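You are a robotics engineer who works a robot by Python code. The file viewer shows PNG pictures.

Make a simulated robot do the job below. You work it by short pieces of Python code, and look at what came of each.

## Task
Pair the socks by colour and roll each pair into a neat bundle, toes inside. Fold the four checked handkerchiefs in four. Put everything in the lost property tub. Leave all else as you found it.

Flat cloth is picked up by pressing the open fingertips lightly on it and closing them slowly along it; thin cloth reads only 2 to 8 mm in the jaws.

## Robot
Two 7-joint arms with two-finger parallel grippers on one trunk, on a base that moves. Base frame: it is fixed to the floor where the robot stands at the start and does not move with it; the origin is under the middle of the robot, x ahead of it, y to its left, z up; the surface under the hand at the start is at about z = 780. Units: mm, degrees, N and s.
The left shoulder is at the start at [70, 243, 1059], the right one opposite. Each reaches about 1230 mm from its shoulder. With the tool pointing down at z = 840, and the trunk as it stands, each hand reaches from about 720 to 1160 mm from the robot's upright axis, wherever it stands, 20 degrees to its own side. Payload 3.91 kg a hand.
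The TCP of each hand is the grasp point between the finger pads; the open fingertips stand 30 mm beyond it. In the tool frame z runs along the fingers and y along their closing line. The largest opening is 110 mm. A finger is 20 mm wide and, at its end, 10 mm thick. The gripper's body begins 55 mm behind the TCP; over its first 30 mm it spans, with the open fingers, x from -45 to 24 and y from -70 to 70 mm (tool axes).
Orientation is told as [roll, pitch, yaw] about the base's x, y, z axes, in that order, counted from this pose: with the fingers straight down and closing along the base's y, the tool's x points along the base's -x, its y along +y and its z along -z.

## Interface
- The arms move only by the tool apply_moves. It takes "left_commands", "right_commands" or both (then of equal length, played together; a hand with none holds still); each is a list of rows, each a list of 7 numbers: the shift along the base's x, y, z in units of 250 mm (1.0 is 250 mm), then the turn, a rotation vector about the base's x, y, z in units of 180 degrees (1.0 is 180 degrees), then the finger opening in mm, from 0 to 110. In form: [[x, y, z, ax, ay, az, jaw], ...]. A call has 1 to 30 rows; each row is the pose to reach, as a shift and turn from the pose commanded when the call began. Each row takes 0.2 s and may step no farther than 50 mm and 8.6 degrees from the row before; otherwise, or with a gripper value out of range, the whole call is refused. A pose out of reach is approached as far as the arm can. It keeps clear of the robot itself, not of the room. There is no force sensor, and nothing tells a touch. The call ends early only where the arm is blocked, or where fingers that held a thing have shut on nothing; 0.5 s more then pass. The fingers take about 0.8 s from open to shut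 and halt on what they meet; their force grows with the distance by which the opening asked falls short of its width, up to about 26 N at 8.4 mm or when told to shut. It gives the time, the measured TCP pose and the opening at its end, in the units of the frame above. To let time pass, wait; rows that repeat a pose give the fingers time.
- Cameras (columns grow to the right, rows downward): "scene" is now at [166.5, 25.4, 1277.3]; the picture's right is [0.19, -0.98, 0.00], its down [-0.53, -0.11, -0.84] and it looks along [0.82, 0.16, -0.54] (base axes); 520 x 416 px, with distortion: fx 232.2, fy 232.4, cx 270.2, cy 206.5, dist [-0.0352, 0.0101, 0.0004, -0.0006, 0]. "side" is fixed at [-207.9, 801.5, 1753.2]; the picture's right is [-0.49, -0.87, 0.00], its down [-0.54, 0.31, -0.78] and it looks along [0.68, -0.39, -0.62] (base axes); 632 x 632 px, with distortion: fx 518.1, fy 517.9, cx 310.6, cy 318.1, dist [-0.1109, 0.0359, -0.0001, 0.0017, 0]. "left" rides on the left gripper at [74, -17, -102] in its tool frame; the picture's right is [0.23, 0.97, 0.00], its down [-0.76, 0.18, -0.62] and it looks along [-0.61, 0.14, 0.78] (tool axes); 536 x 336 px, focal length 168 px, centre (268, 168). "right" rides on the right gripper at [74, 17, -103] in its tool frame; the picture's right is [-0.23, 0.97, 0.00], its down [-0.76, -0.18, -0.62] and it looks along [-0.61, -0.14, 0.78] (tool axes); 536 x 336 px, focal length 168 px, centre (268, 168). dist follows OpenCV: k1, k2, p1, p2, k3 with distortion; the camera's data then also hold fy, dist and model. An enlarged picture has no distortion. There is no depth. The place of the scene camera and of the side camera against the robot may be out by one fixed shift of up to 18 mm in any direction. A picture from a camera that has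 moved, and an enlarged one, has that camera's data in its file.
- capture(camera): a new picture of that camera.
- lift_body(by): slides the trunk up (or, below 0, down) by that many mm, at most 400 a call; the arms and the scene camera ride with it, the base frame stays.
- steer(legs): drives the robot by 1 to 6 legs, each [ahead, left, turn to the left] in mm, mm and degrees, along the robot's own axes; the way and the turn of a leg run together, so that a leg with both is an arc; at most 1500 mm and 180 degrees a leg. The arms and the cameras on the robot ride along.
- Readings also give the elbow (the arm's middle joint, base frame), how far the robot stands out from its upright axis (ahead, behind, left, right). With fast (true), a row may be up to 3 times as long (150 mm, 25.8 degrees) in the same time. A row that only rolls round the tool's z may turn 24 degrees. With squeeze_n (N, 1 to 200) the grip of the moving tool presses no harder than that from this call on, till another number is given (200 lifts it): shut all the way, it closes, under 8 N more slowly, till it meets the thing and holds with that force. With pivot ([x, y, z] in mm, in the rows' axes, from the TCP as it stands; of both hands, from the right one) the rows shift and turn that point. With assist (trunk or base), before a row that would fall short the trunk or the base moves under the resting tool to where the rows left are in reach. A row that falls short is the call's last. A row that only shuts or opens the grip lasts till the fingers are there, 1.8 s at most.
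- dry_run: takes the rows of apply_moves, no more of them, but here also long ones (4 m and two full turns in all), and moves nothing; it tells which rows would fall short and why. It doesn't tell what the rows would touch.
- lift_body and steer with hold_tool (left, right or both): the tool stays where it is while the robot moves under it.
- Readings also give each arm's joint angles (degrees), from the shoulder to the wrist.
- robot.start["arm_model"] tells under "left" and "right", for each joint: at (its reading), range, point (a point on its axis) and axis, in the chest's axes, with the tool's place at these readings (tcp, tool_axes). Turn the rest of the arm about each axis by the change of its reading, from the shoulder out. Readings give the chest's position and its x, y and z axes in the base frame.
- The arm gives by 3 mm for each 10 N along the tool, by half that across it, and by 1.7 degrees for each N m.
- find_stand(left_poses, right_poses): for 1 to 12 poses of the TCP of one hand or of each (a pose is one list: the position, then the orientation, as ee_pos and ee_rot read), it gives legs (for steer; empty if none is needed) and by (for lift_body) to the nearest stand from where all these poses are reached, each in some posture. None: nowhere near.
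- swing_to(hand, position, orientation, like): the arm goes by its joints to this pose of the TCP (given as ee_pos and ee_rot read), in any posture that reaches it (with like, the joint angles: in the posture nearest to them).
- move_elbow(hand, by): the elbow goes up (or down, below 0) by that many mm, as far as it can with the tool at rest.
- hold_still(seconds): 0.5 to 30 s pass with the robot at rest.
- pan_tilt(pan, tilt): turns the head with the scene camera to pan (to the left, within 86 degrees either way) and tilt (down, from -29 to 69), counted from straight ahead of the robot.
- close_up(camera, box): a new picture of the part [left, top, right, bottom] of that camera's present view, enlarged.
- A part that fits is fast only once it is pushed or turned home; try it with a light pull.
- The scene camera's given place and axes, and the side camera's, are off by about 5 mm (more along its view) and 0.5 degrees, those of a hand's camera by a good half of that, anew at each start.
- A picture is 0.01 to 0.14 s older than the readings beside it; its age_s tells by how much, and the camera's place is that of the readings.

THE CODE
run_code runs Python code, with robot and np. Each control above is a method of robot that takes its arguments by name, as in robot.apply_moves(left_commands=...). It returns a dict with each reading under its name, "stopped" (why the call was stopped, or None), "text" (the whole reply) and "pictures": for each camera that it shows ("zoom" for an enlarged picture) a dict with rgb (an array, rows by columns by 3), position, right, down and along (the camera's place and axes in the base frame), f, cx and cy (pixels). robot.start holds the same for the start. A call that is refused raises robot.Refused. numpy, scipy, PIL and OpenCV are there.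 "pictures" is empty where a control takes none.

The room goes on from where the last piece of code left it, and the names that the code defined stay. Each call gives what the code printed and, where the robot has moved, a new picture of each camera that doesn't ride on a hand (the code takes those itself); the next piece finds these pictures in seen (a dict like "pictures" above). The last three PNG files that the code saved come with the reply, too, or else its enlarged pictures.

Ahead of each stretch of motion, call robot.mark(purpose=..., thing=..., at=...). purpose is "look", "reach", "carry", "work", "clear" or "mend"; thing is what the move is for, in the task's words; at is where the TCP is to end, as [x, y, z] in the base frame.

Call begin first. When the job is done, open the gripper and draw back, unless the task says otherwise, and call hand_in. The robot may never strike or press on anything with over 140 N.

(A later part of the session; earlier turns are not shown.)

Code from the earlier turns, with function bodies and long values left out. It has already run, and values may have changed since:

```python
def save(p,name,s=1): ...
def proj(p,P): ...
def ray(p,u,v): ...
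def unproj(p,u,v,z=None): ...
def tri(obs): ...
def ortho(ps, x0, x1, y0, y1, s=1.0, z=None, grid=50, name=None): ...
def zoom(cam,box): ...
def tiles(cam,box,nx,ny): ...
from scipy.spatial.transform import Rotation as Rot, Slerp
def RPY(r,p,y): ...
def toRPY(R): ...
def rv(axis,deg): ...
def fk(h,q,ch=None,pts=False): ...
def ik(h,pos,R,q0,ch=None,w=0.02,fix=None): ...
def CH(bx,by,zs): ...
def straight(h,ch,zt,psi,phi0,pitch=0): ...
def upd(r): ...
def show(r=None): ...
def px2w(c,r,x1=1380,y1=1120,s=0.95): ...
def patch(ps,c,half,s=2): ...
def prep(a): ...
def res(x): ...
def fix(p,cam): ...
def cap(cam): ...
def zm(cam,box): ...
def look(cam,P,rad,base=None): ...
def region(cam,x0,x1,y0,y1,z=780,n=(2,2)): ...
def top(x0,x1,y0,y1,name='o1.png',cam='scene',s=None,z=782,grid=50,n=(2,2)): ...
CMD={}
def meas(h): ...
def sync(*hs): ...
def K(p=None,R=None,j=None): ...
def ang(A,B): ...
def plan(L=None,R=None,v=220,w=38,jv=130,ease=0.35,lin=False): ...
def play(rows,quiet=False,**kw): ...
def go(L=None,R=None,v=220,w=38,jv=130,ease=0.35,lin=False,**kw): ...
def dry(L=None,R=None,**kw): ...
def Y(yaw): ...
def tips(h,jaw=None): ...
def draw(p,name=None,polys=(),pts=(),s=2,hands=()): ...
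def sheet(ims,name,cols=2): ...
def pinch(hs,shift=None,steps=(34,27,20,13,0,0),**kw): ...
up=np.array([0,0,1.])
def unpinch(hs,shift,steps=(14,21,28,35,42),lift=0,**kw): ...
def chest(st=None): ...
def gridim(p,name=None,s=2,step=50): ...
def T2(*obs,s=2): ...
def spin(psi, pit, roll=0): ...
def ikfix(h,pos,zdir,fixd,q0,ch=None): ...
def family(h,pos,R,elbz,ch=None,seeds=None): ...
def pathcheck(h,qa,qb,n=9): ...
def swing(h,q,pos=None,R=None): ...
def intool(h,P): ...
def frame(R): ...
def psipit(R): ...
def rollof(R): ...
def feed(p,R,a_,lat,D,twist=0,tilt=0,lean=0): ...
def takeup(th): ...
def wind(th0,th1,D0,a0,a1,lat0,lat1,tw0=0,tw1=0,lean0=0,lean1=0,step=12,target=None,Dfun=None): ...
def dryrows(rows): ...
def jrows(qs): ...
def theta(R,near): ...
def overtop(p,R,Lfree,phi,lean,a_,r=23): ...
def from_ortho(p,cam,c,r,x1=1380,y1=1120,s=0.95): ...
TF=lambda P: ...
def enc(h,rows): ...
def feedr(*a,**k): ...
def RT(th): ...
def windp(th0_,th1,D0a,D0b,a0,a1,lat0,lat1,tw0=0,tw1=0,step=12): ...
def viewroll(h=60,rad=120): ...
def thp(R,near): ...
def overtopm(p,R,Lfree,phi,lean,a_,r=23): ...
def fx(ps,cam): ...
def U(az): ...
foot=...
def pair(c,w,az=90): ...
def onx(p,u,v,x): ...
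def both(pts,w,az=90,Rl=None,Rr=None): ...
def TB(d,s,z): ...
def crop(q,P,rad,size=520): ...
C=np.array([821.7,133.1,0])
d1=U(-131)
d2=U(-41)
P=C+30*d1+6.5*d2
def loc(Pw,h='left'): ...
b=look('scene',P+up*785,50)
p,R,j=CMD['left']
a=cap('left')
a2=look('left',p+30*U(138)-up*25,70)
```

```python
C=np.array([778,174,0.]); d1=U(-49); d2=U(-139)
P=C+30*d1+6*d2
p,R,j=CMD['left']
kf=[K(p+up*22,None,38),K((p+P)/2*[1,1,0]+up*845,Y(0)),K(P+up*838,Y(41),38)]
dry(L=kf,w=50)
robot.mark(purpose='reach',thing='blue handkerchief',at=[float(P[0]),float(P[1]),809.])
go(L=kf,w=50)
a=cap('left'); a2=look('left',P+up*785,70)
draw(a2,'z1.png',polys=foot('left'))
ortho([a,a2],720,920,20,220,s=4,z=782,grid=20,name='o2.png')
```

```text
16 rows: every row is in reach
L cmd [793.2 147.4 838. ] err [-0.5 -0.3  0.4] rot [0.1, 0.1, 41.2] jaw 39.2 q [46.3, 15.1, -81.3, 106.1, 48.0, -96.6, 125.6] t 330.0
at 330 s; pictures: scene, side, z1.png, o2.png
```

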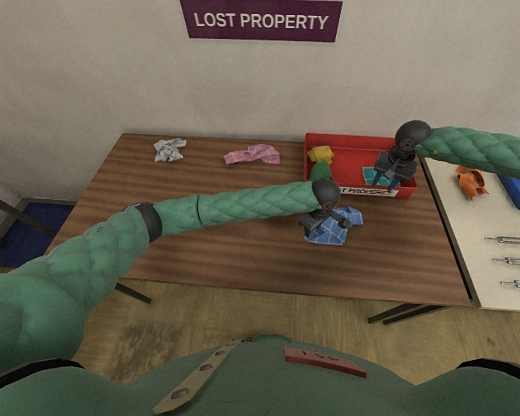

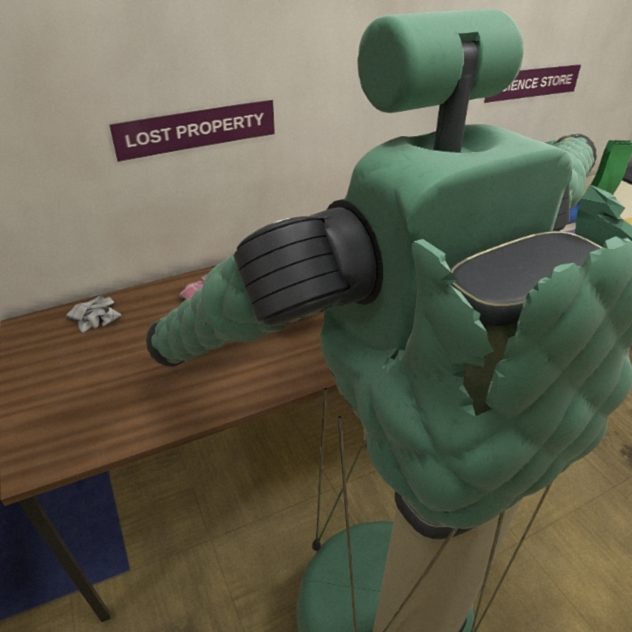

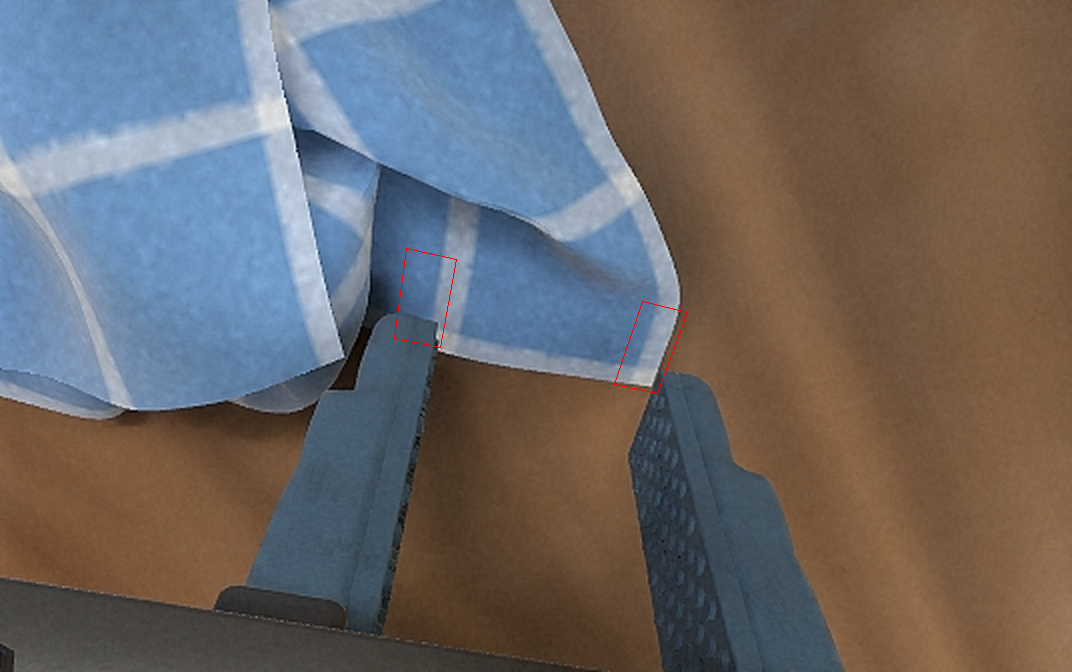

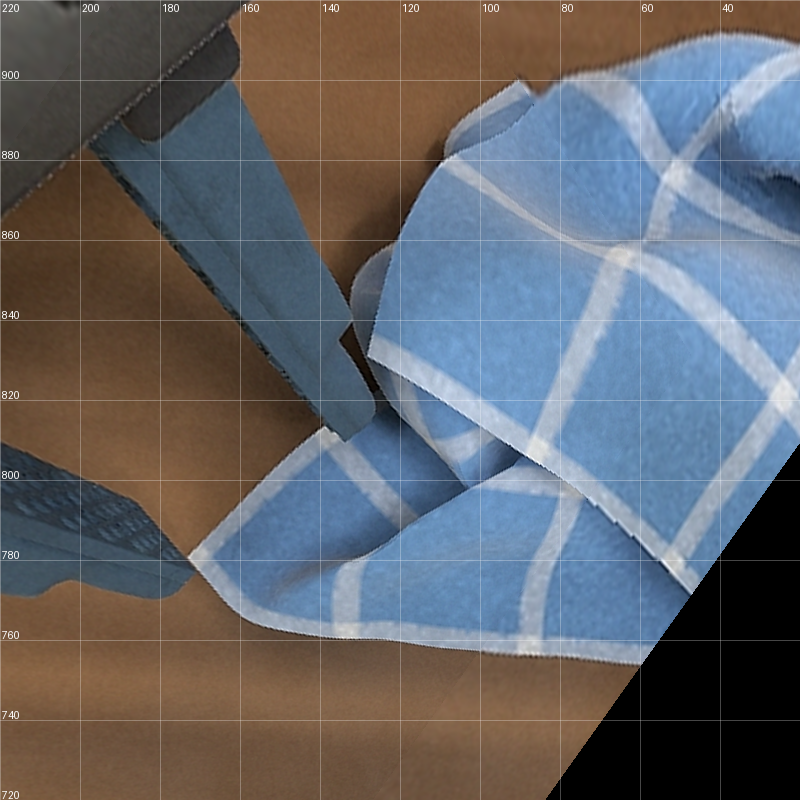

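```python
C=np.array([781,173,0.]); d1=U(-46); d2=U(-136)
P=C+30*d1+7.5*d2
go(L=[K(P+up*825,Y(44),38),K(P+up*809.3)],v=[90,45])
a2=look('left',P+up*785,55); draw(a2,'z1.png',hands=['left'])
robot.mark(purpose='work',thing='blue handkerchief',at=[float(P[0]),float(P[1]),809.])
pinch(['left'],{'left':d1},steps=(32,26,20,14,0,0))
a2=look('left',P+up*785,55); draw(a2,'z2.png')
```

```text
L cmd [796.4 146.2 809.3] err [-1.2 -0.3  1.9] rot [0.1, -0.1, 43.9] jaw 36.3 q [44.7, 14.8, -81.5, 103.7, 46.0, -94.9, 126.7] t 331.6
L cmd [807.6 134.7 809.3] err [-1.  -0.6  1.9] rot [0.2, 0.1, 43.9] jaw 8.9 q [45.5, 13.5, -81.6, 101.5, 46.8, -94.4, 126.1] t 333.0
at 333 s; pictures: scene, side, z1.png, z2.png
```

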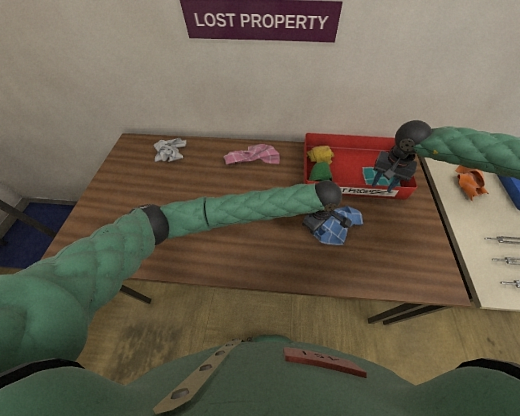

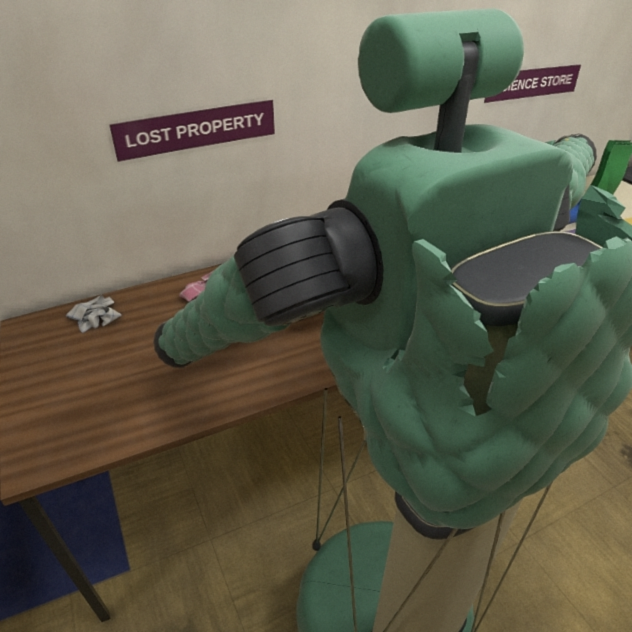

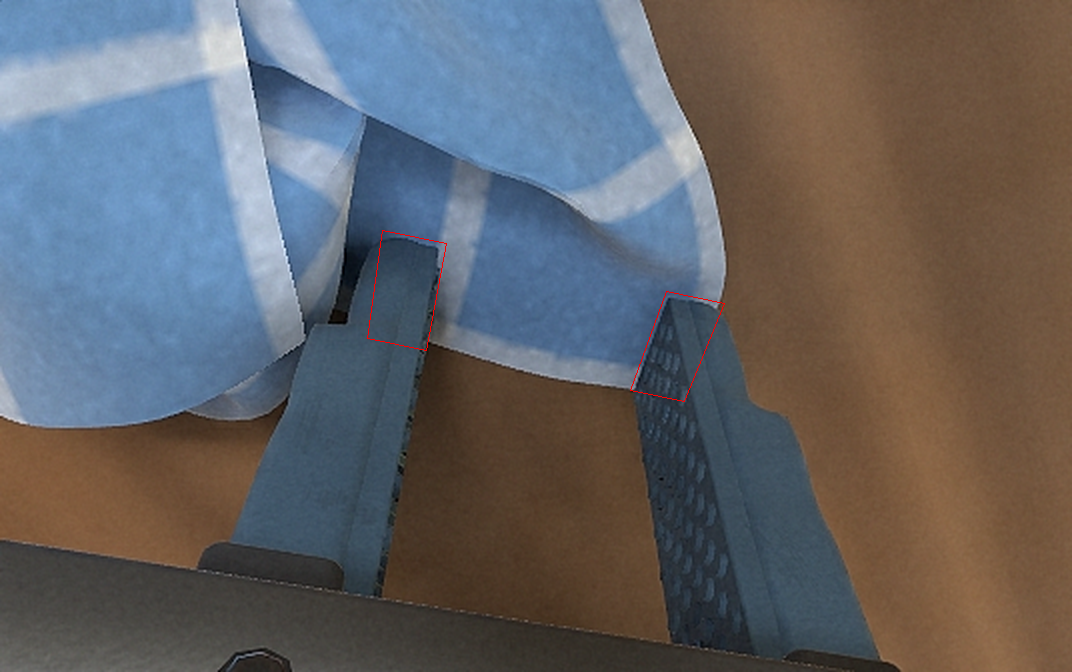

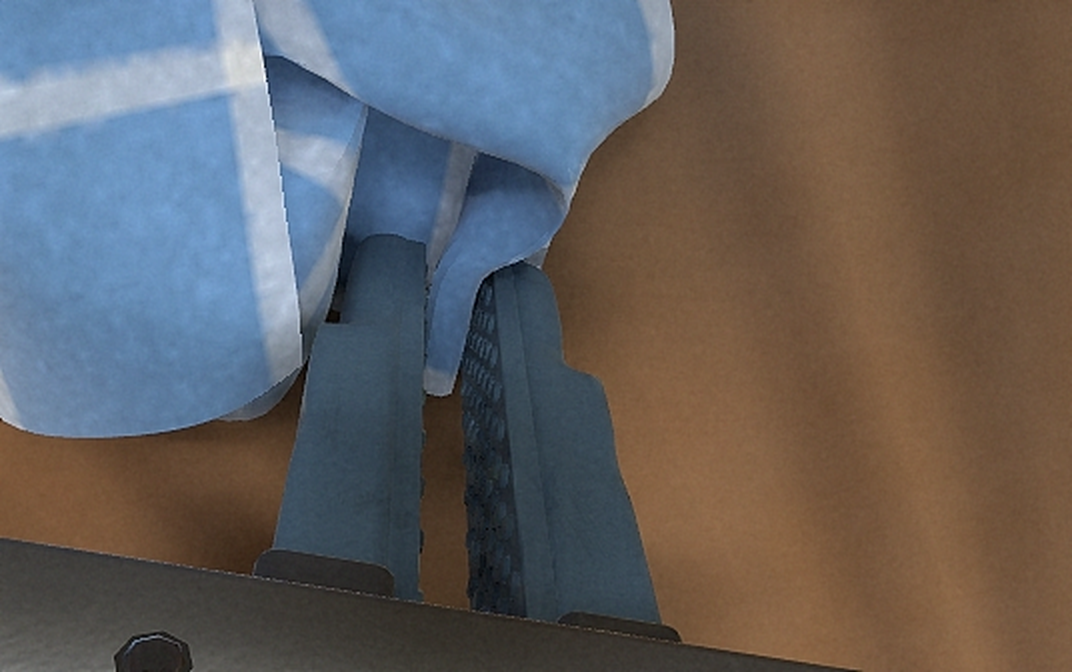

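```python
p,R,j=CMD['left']
play({'left':[[p+up*1.2,R,0.],[p+up*1.2,R,0.]]})
a2=look('left',P+up*785,55); draw(a2,'z2.png')
```

```text
L cmd [807.6 134.7 810.5] err [-0.8 -0.6  0.7] rot [0.3, 0.1, 43.9] jaw 8.9 q [45.5, 13.5, -81.6, 101.5, 46.9, -94.5, 126.2] t 333.5
at 334 s; pictures: scene, side, z2.png
```

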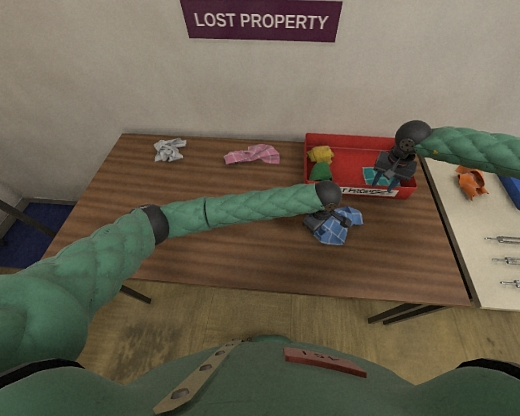

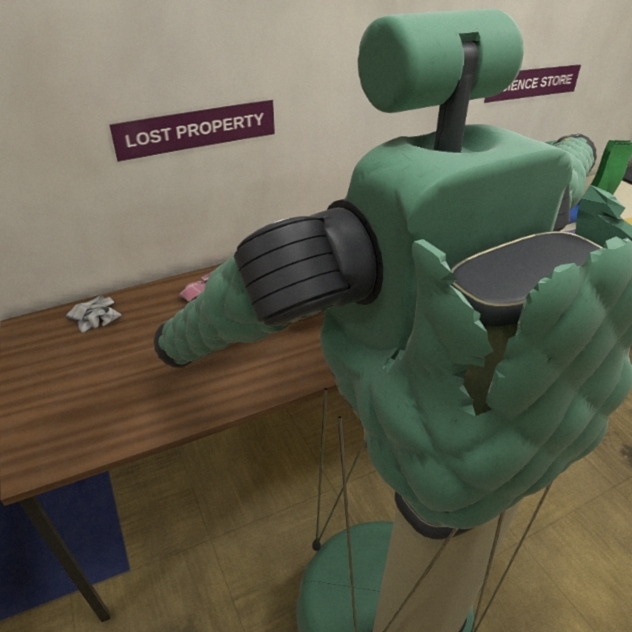

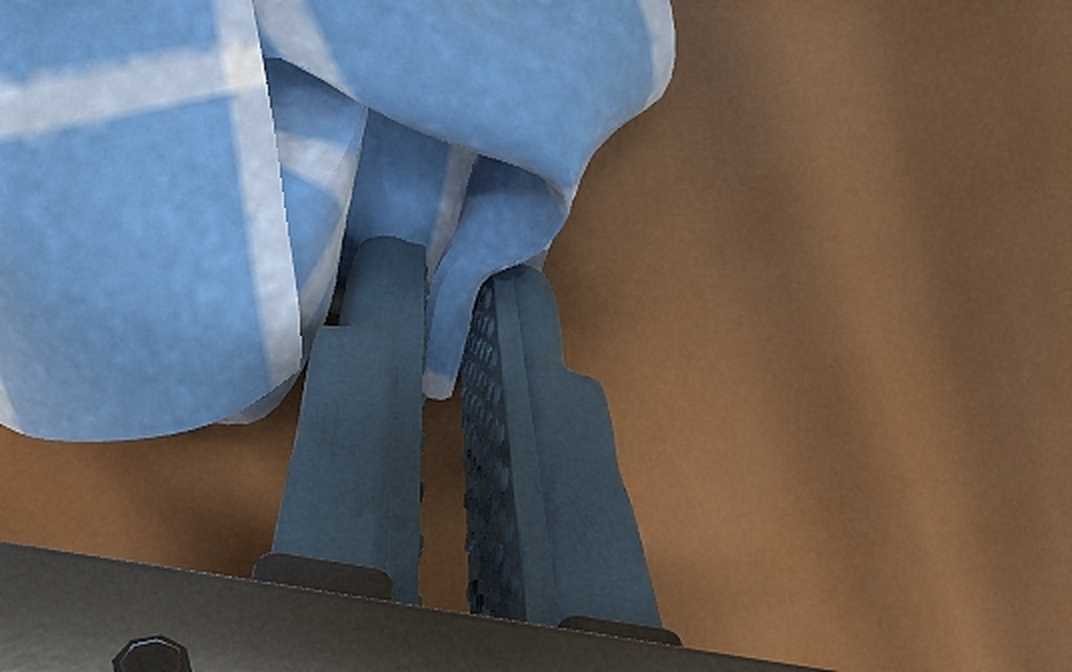

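```python
p,R,j=CMD['left']
robot.mark(purpose='work',thing='blue handkerchief',at=list(map(float,p+[-12,18,35])))
go(L=[K(p+[-3,4,15]),K(p+[-12,18,35])],v=70)
a2=look('left',CMD['left'][0]-up*30,55); draw(a2,'z2.png')
```

```text
L cmd [795.6 152.7 845.5] err [-1.2 -0.4  0.3] rot [0.3, 0.1, 43.9] jaw 8.9 q [45.9, 15.5, -80.1, 106.7, 48.1, -97.8, 127.7] t 334.9
at 335 s; pictures: scene, side, z2.png
```

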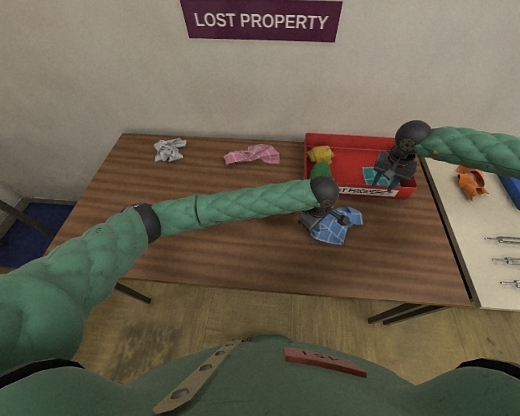

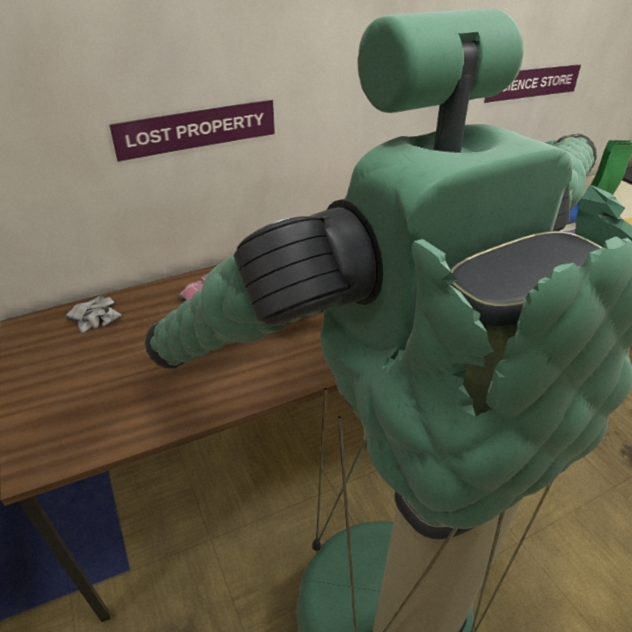

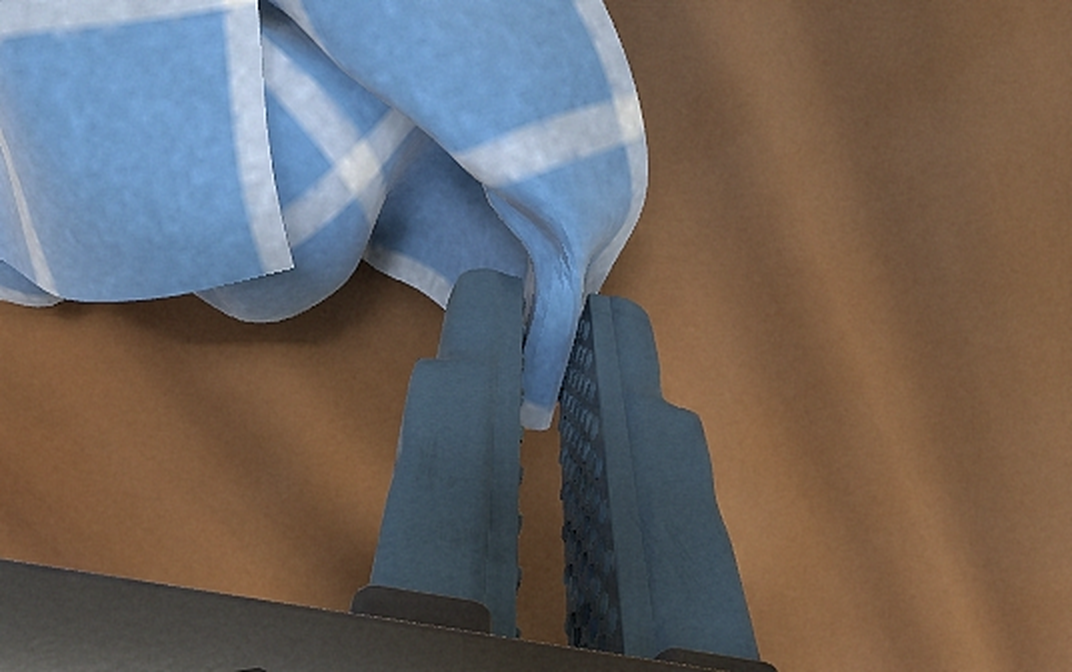

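```python
robot.mark(purpose='work',thing='blue handkerchief',at=[790,345,925])
go(L=[K([785,230,890],Y(25)),K([790,345,925],Y(5))],v=130)
Zb=look('scene',[830,170,800],150); Lb=look('left',[850,150,790],120); Rb=cap('right')
draw(Zb,'z1.png'); draw(Lb,'z2.png'); draw(Rb,'z3.png')
```

```text
L cmd [790. 345. 925.] err [-0.9  0.1  0.8] rot [0.0, 0.0, 5.1] jaw 8.5 q [54.6, 37.6, -81.9, 124.4, 58.8, -93.7, 88.3] t 337.2
at 338 s; pictures: scene, side, z1.png, z2.png, z3.png
```

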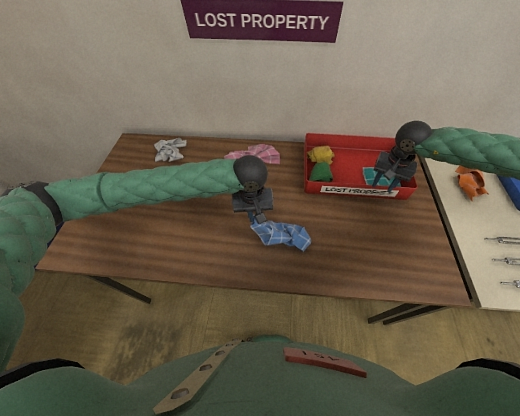

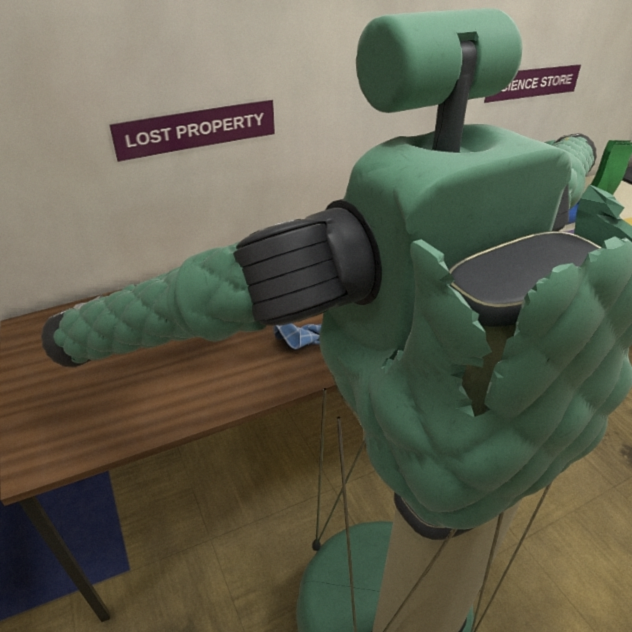

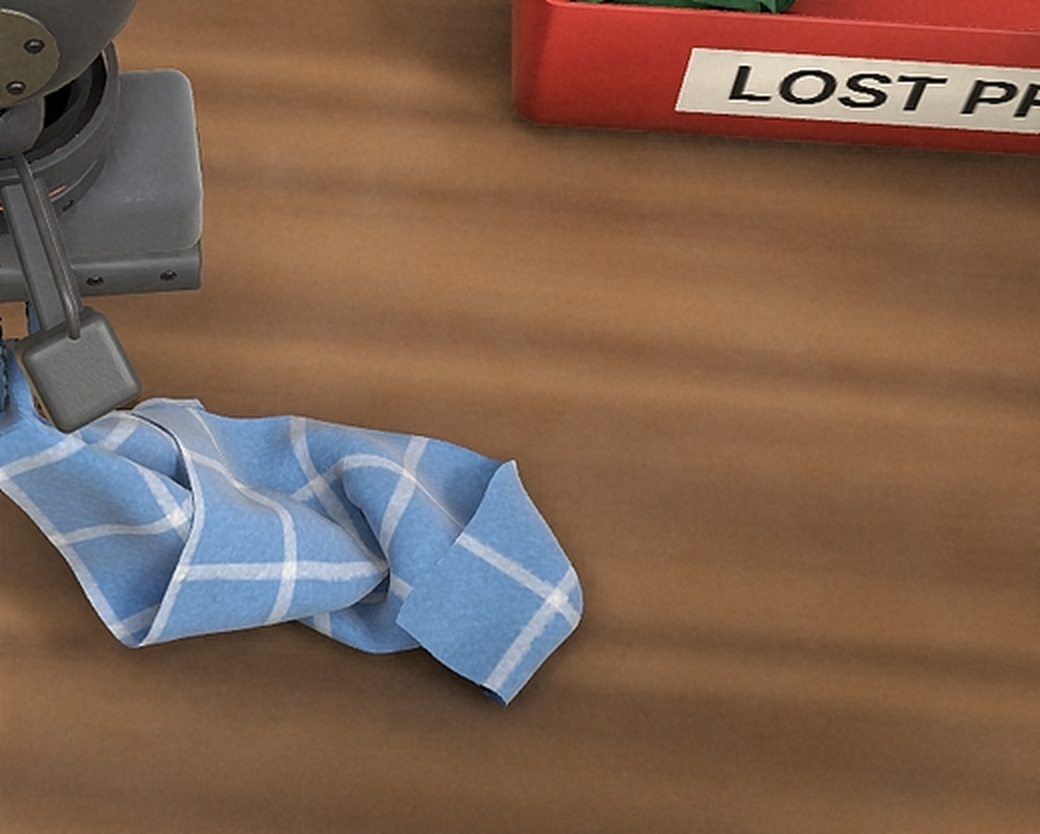

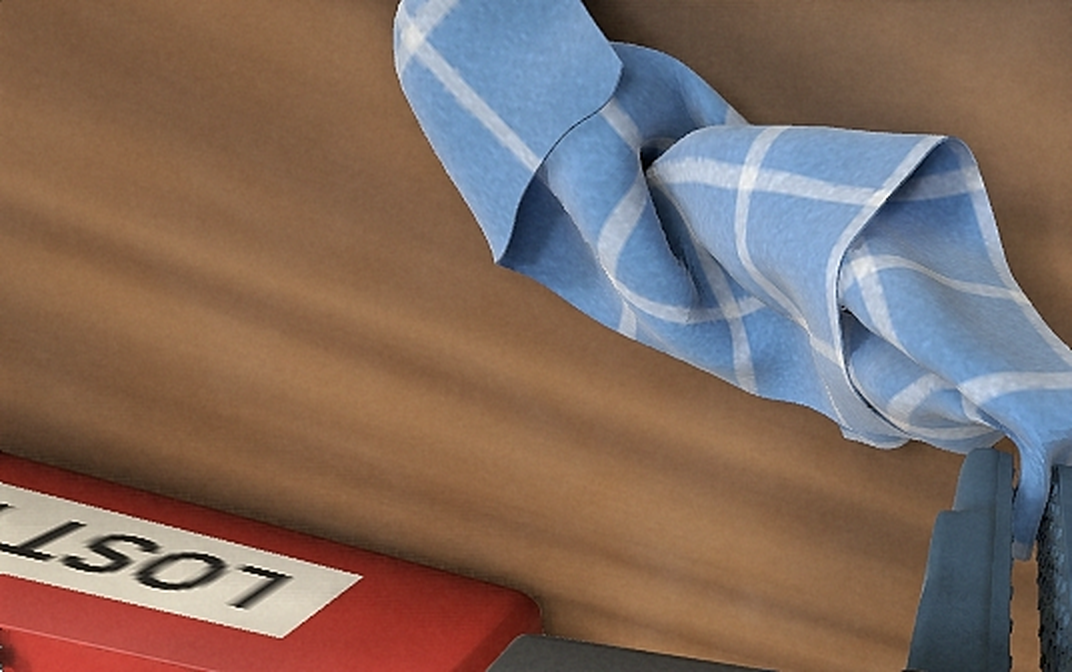

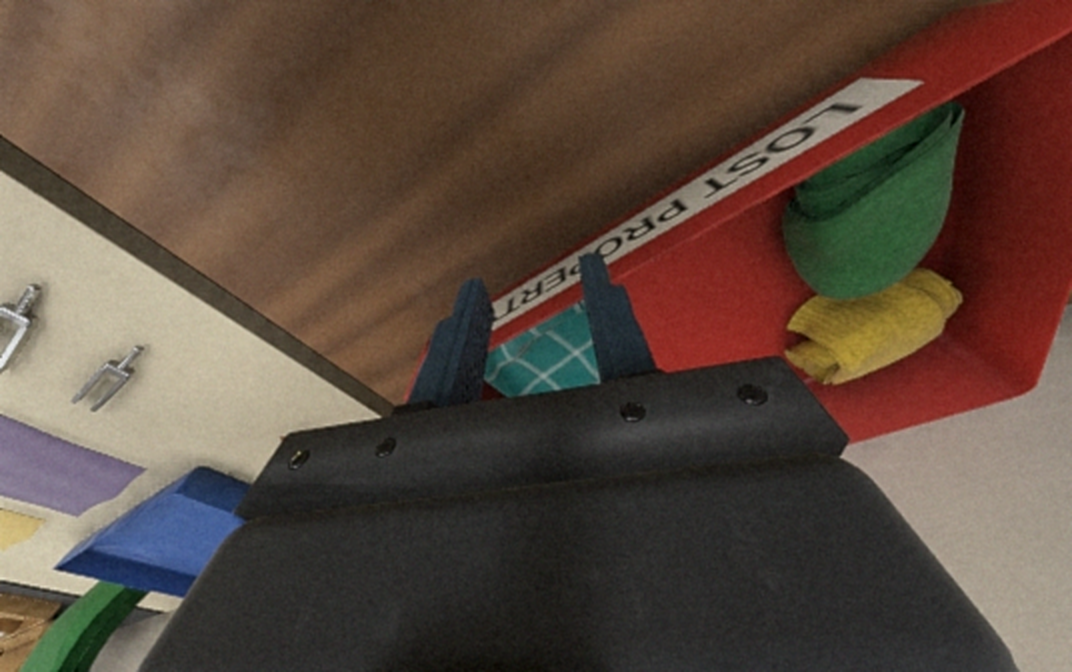

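```python
kf=[K([800,335,1040]),K([830,340,1185],Y(0))]
dry(L=kf)
robot.mark(purpose='work',thing='blue handkerchief',at=[830,340,1185])
go(L=kf,v=150)
Zb=look('scene',[830,335,960],150); Lb=look('left',[830,335,950],110); Sb=look('side',[830,335,960],200)
draw(Zb,'z1.png'); draw(Lb,'z2.png'); draw(Sb,'z3.png',s=1.3)
```

```text
8 rows: every row is in reach
L cmd [ 830.  340. 1185.] err [-0.4 -0.9  0.7] rot [0.3, 0.1, 0.1] jaw 8.5 q [81.4, 36.6, -78.4, 126.8, 87.8, -99.5, 88.7] t 340.4
at 342 s; pictures: scene, side, z1.png, z2.png, z3.png
```

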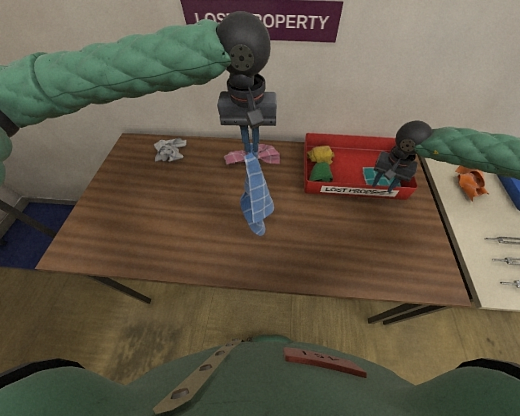

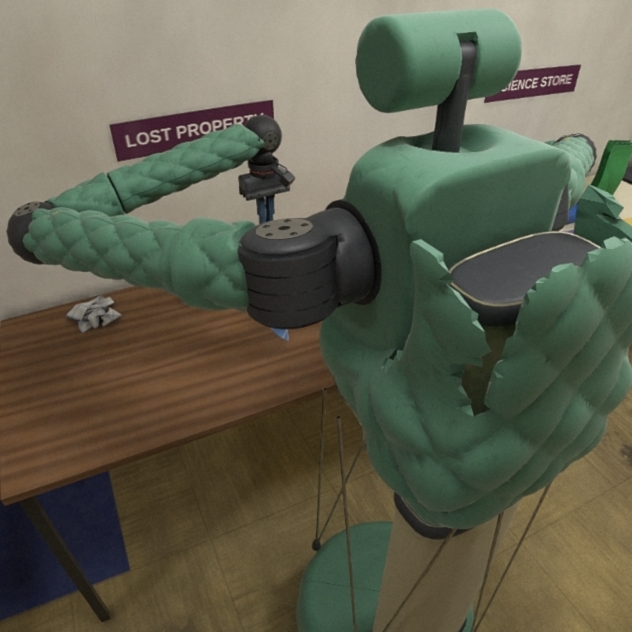

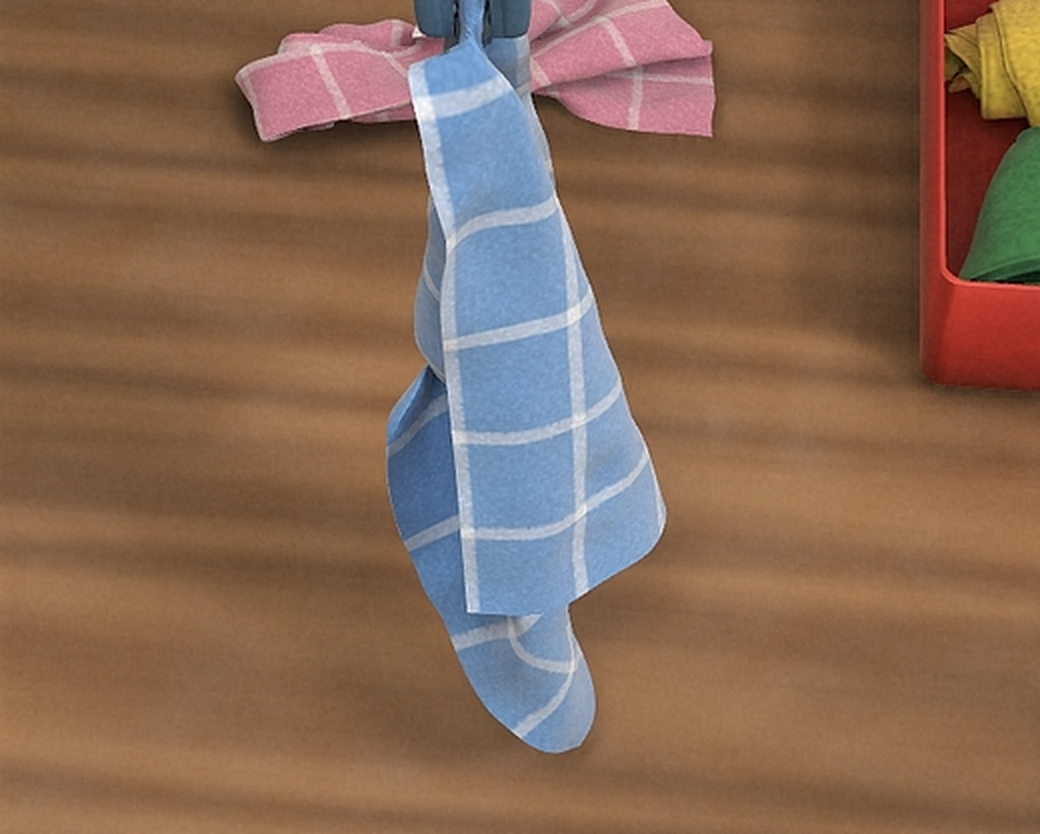

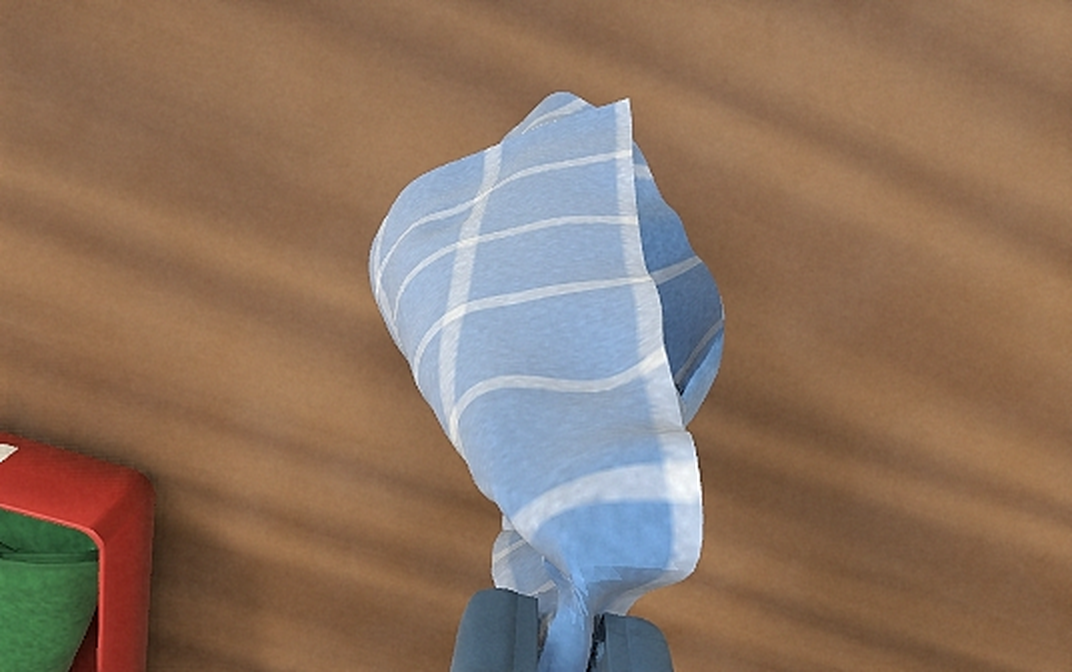

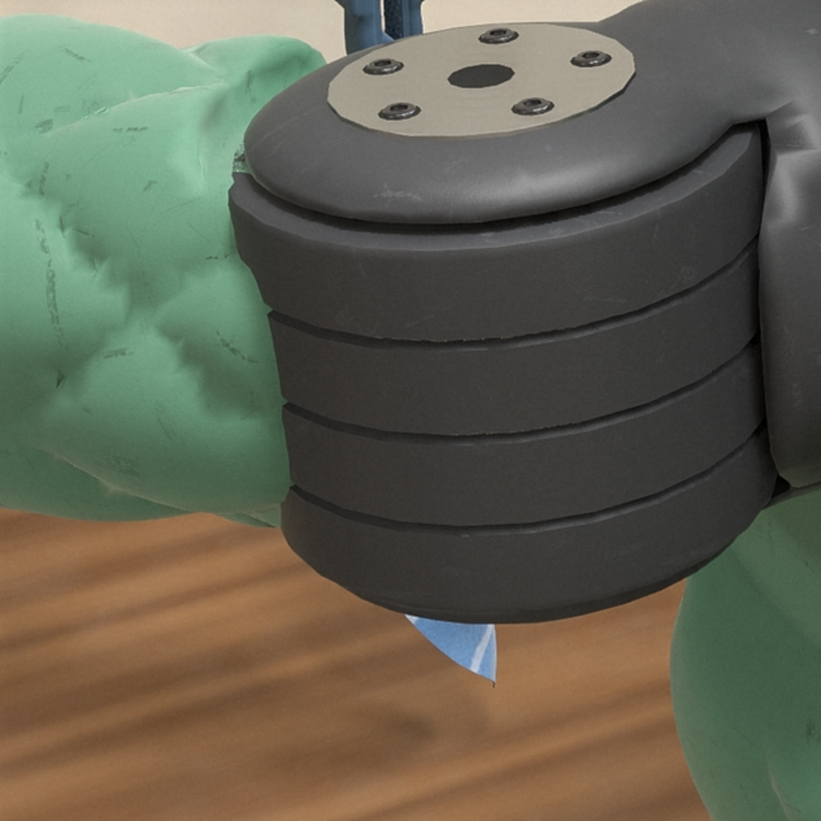

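```python
for n,(l,z) in dict(T=((629,99),(468,612)),s1=((494,146),(583,592)),e5=((626,154),(467,533)),e4=((629,219),(459,437)),e3=((640,280),(450,345)),x5=((487,185),(581,512)),low=((560,93),(555,752)),bk=((700,258),(408,548))).items():
    print(n,T2((Lb,*l),(Zb,*z)))
print('tip',T2((Zb,578,747),(Sb,495*2/1.3,686*2/1.3)))
for yaw in (70,90):
    dry(L=[K([850,400,1185],Y(yaw/2)),K([880,460,1150],Y(yaw))])
    dry(L=[K([850,400,1185],Y(yaw/2)),K([880,460,1150],Y(yaw)),K([1000,460,850],Y(yaw)),K([760,460,815],Y(yaw))])
```

```text
T (array([762.1, 350.3, 938.6]), array([2.9, 2.9]))
s1 (array([784.1, 312. , 916.1]), array([1.8, 1.8]))
e5 (array([773.5, 349.6, 972.6]), array([2.2, 2.2]))
e4 (array([ 783.9,  350. , 1014.8]), array([2., 2.]))
e3 (array([ 790.2,  350.7, 1055.4]), array([1.4, 1.4]))
x5 (array([790.5, 312.4, 960.3]), array([1.2, 1.2]))
low (array([768.9, 328.5, 812.7]), array([1.3, 1.3]))
bk (array([798.3, 381.2, 923.2]), array([2.7, 2.7]))
tip (array([774.1, 320.8, 814.7]), array([4.5, 4.5]))
11 rows: every row is in reach
30 rows: every row is in reach
14 rows: every row is in reach
34 rows: every row is in reach
at 344 s; pictures: scene, side
```

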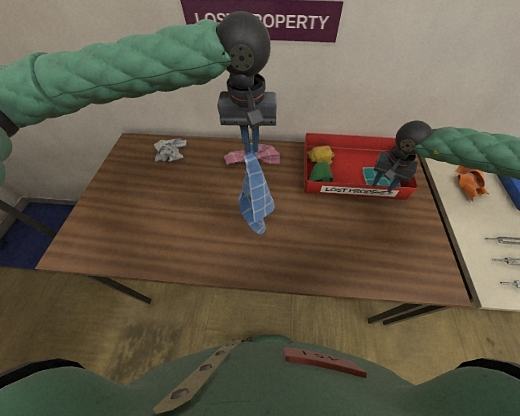

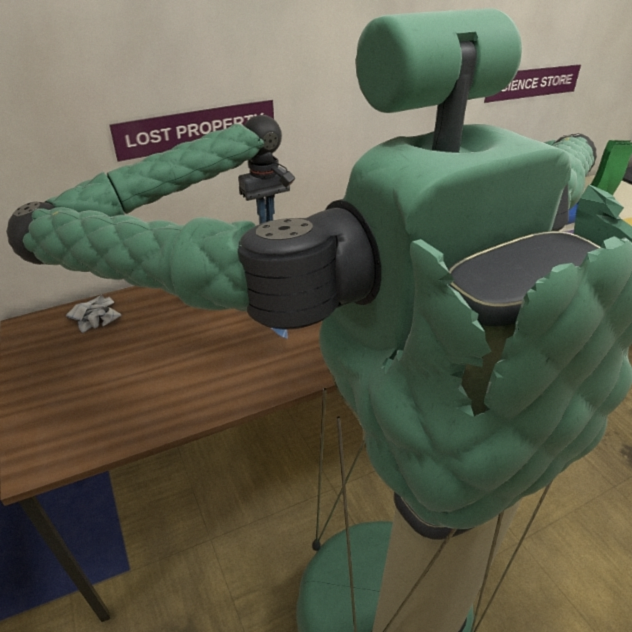

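```python
Rg=spin(30,22,180); av=Rg[:,2]
Te=np.array([880,365,945.])
L=[K([865,380,1187],Y(45)),K([895,425,1190],Y(88))]
R=[K([860,110,985],Rot.from_matrix(Rg).__mul__(Rot.identity()).as_matrix() if False else None),K(Te-125*av,Rg,64)]
from scipy.spatial.transform import Slerp
def mid(Ra,Rb,t=.5): return Slerp([0,1],Rot.from_matrix([Ra,Rb]))(t).as_matrix()
R[0][1]=mid(CMD['right'][1],Rg)
print(ang(CMD['right'][1],Rg))
dry(L,R,w=45)
print([np.round(q) for q in family('right',Te-125*av,Rg,1120)])
```

```text
134.98467938030774
20 rows: right hand would fall short: row 19, 20 (row 19: the arm would meet the robot's body; short by 23.0 mm and 8.0 degrees; another posture of the arm reaches the last pose; with assist the robot looks for a place from which the rows are in reach)
[array([  58.,   40., -104.,  137.,  -20.,  -72.,  -93.]), array([  58.,   40., -104.,  137.,  160.,   72.,   87.])]
at 344 s; pictures: scene, side
```

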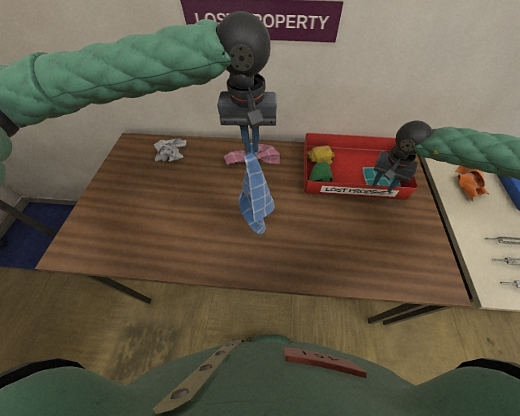

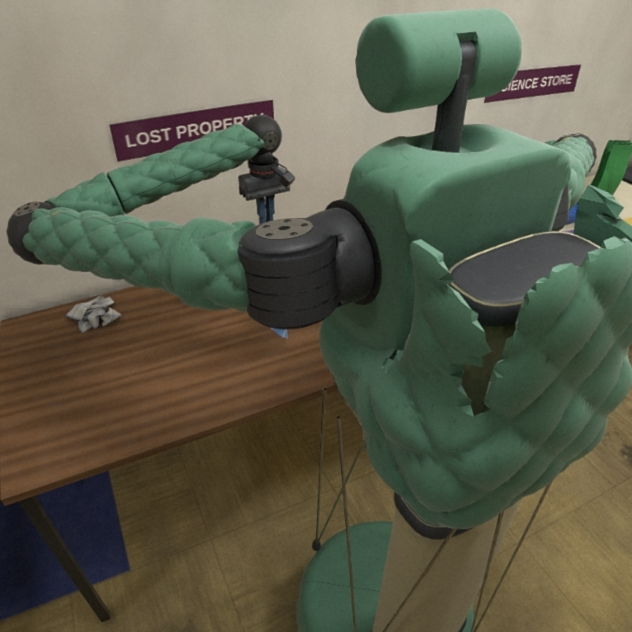

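```python
Zb=look('scene',[800,335,960],150); Lb=look('left',[810,335,950],90)
draw(Zb,'z1.png'); draw(Lb,'z2.png')
for Te in ([880,365,945],[950,300,945],[960,200,945]):
  for az,pit in ((45,30),(60,25),(60,35),(75,25)):
    Rg=spin(az,pit,180); Te=np.array(Te,float)
    out=[np.round(family('right',Te-d*Rg[:,2],Rg,1130,seeds=[(-140,50,40)])).astype(int).tolist() for d in (110,0)]
    print(Te,az,pit,out)
```

```text
[880. 365. 945.] 45 30 [[], []]
[880. 365. 945.] 60 25 [[[50, 52, -84, 130, -164, 28, 43]], []]
[880. 365. 945.] 60 35 [[[52, 49, -81, 131, -148, 41, 33]], [[59, 39, -93, 120, -157, 36, 44]]]
[880. 365. 945.] 75 25 [[[49, 52, -79, 124, -112, 21, -12]], [[59, 41, -92, 115, -134, 16, 13]]]
[950. 300. 945.] 45 30 [[], []]
[950. 300. 945.] 60 25 [[[45, 56, -73, 124, -138, 21, 17]], [[56, 45, -88, 113, -156, 19, 38]]]
[950. 300. 945.] 60 35 [[[48, 53, -71, 125, -130, 36, 13]], [[57, 43, -85, 114, -140, 30, 24]]]
[950. 300. 945.] 75 25 [[[46, 54, -70, 116, -84, 26, -40]], [[56, 44, -85, 109, -93, 17, -29]]]
[960. 200. 945.] 45 30 [[[34, 61, -61, 129, -151, 33, 33]], [[50, 52, -80, 118, -162, 30, 47]]]
[960. 200. 945.] 60 25 [[[31, 62, -56, 122, -105, 22, -18]], [[48, 53, -78, 113, -125, 15, 4]]]
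[960. 200. 945.] 60 35 [[[35, 60, -55, 123, -113, 36, -8]], [[49, 52, -76, 114, -123, 28, 3]]]
[960. 200. 945.] 75 25 [[[36, 60, -56, 113, -69, 34, -57]], [[49, 52, -76, 108, -72, 23, -53]]]
at 344 s; pictures: z1.png, z2.png
```

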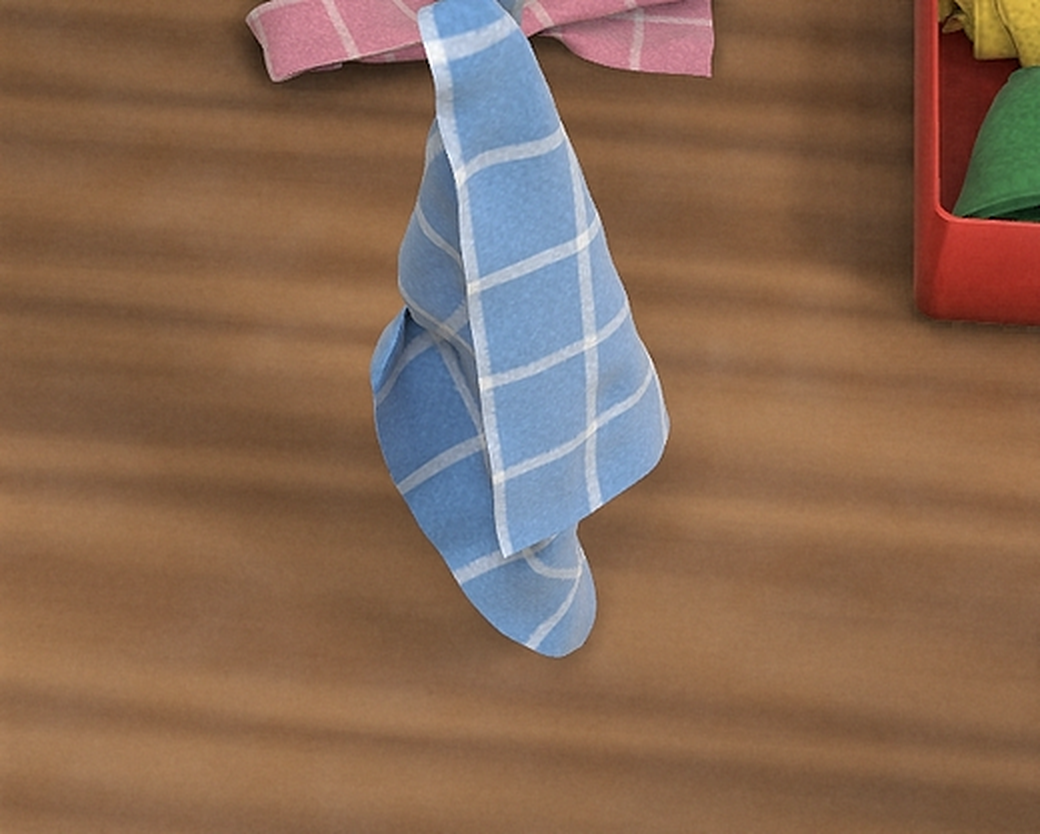

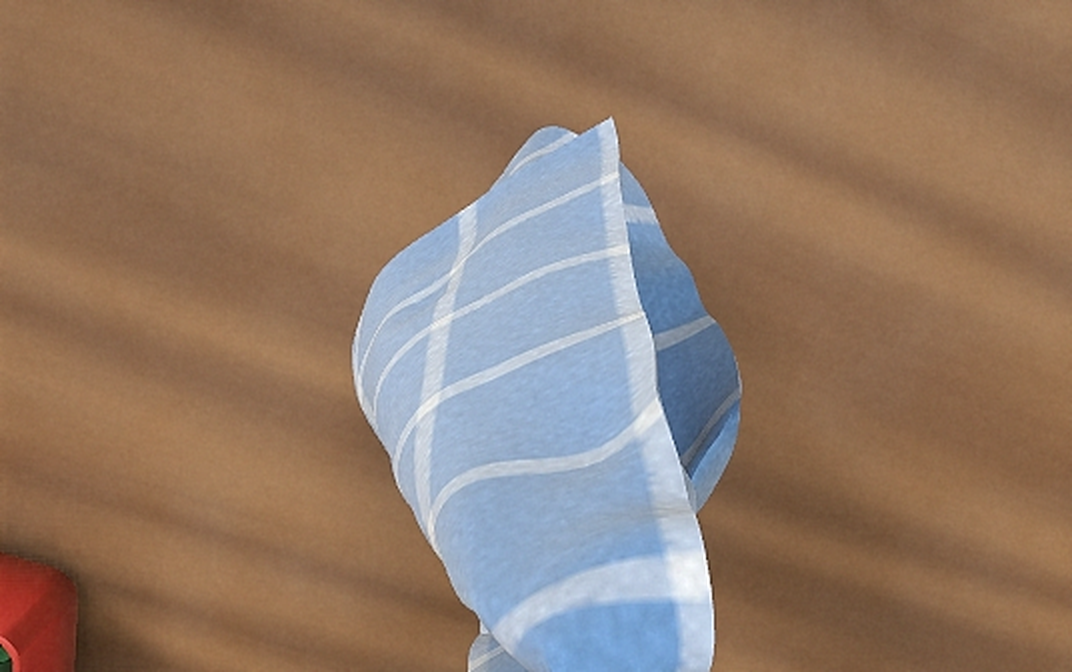

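```python
for n,(l,z) in dict(T=((611,118),(505,556)),s1=((470,206),(597,508)),e5=((612,178),(499,478)),e4=((620,251),(487,384)),x5=((460,264),(591,430)),bk=((713,318),(400,491)),bk2=((655,215),(458,580))).items():
    print(n,T2((Lb,*l),(Zb,*z)))
Zc=look('scene',[800,335,960],150); print(np.abs(Zc['rgb'].astype(int)-Zb['rgb']).mean())
```

```text
T (array([760.1, 342. , 931. ]), array([0.1, 0.1]))
s1 (array([788. , 309.7, 918.8]), array([0.2, 0.2]))
e5 (array([770.6, 342.7, 967.8]), array([0.2, 0.2]))
e4 (array([ 780.5,  344.6, 1011.5]), array([0.2, 0.2]))
x5 (array([797.1, 311. , 958.5]), array([0.1, 0.1]))
bk (array([799.2, 385.4, 911.4]), array([0., 0.]))
bk2 (array([780.8, 365. , 874.6]), array([0.1, 0.1]))
2.012951177519523
at 344 s; pictures: 697_zoom.png
```

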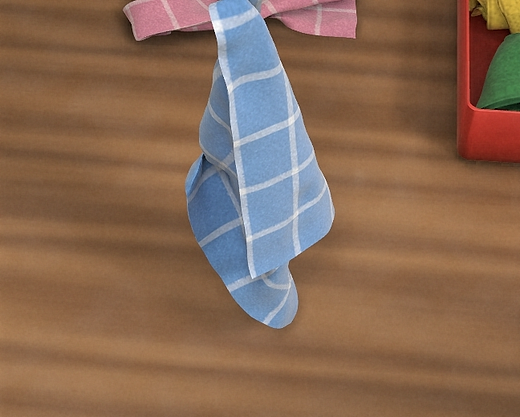

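```python
Rg=spin(52,28,180); av=Rg[:,2]
Te=np.array([950,235,950.])
L=[K([895,335,1190],Y(44)),K([954,308,1192],Y(88))]
R=[K([890,40,990],mid(CMD['right'][1],Rg)),K(Te-100*av,Rg,64)]
r=dry(L,R,w=40)
if 'every row' in r['text']:
    robot.mark(purpose='reach',thing='blue handkerchief',at=list(map(float,Te)))
    go(L,R,w=40,ease=0.8)
```

```text
17 rows: every row is in reach
L cmd [ 954.  308. 1192.] err [-0.5 -0.1  0.4] rot [0.2, 0.1, 87.7] jaw 8.9 q [81.3, 30.4, -76.7, 109.7, 85.6, -100.5, 165.2] t 348.8
R cmd [895.6 165.4 996.9] err [ 0.3 -0.4  0.2] rot [0.2, 61.9, -128.2] jaw 64.8 q [37.4, 59.1, -64.4, 127.2, -145.2, 28.3, 25.2] t 348.8
at 349 s; pictures: scene, side
```

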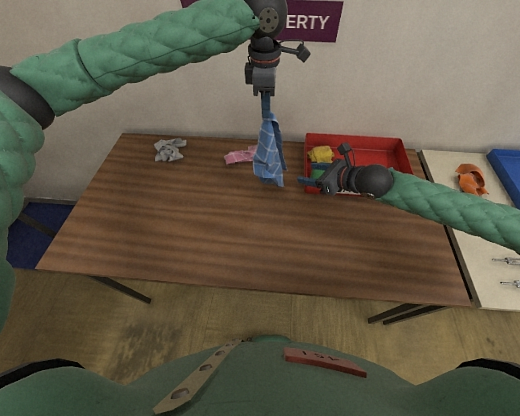

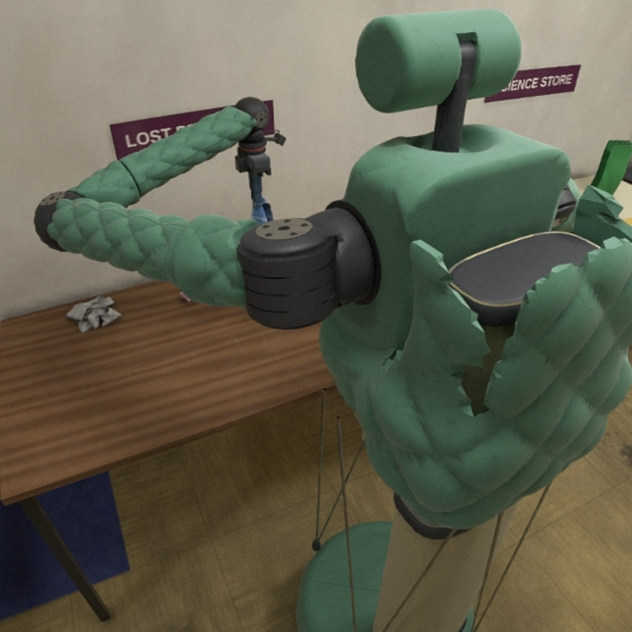

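```python
import time
time.sleep(2)
Zb=look('scene',[950,250,960],110); Lb=look('left',[950,270,950],90); Rb=look('right',[955,255,950],90)
draw(Zb,'z1.png'); draw(Lb,'z2.png'); draw(Rb,'z3.png')
```

```text
at 350 s; pictures: z1.png, z2.png, z3.png
```

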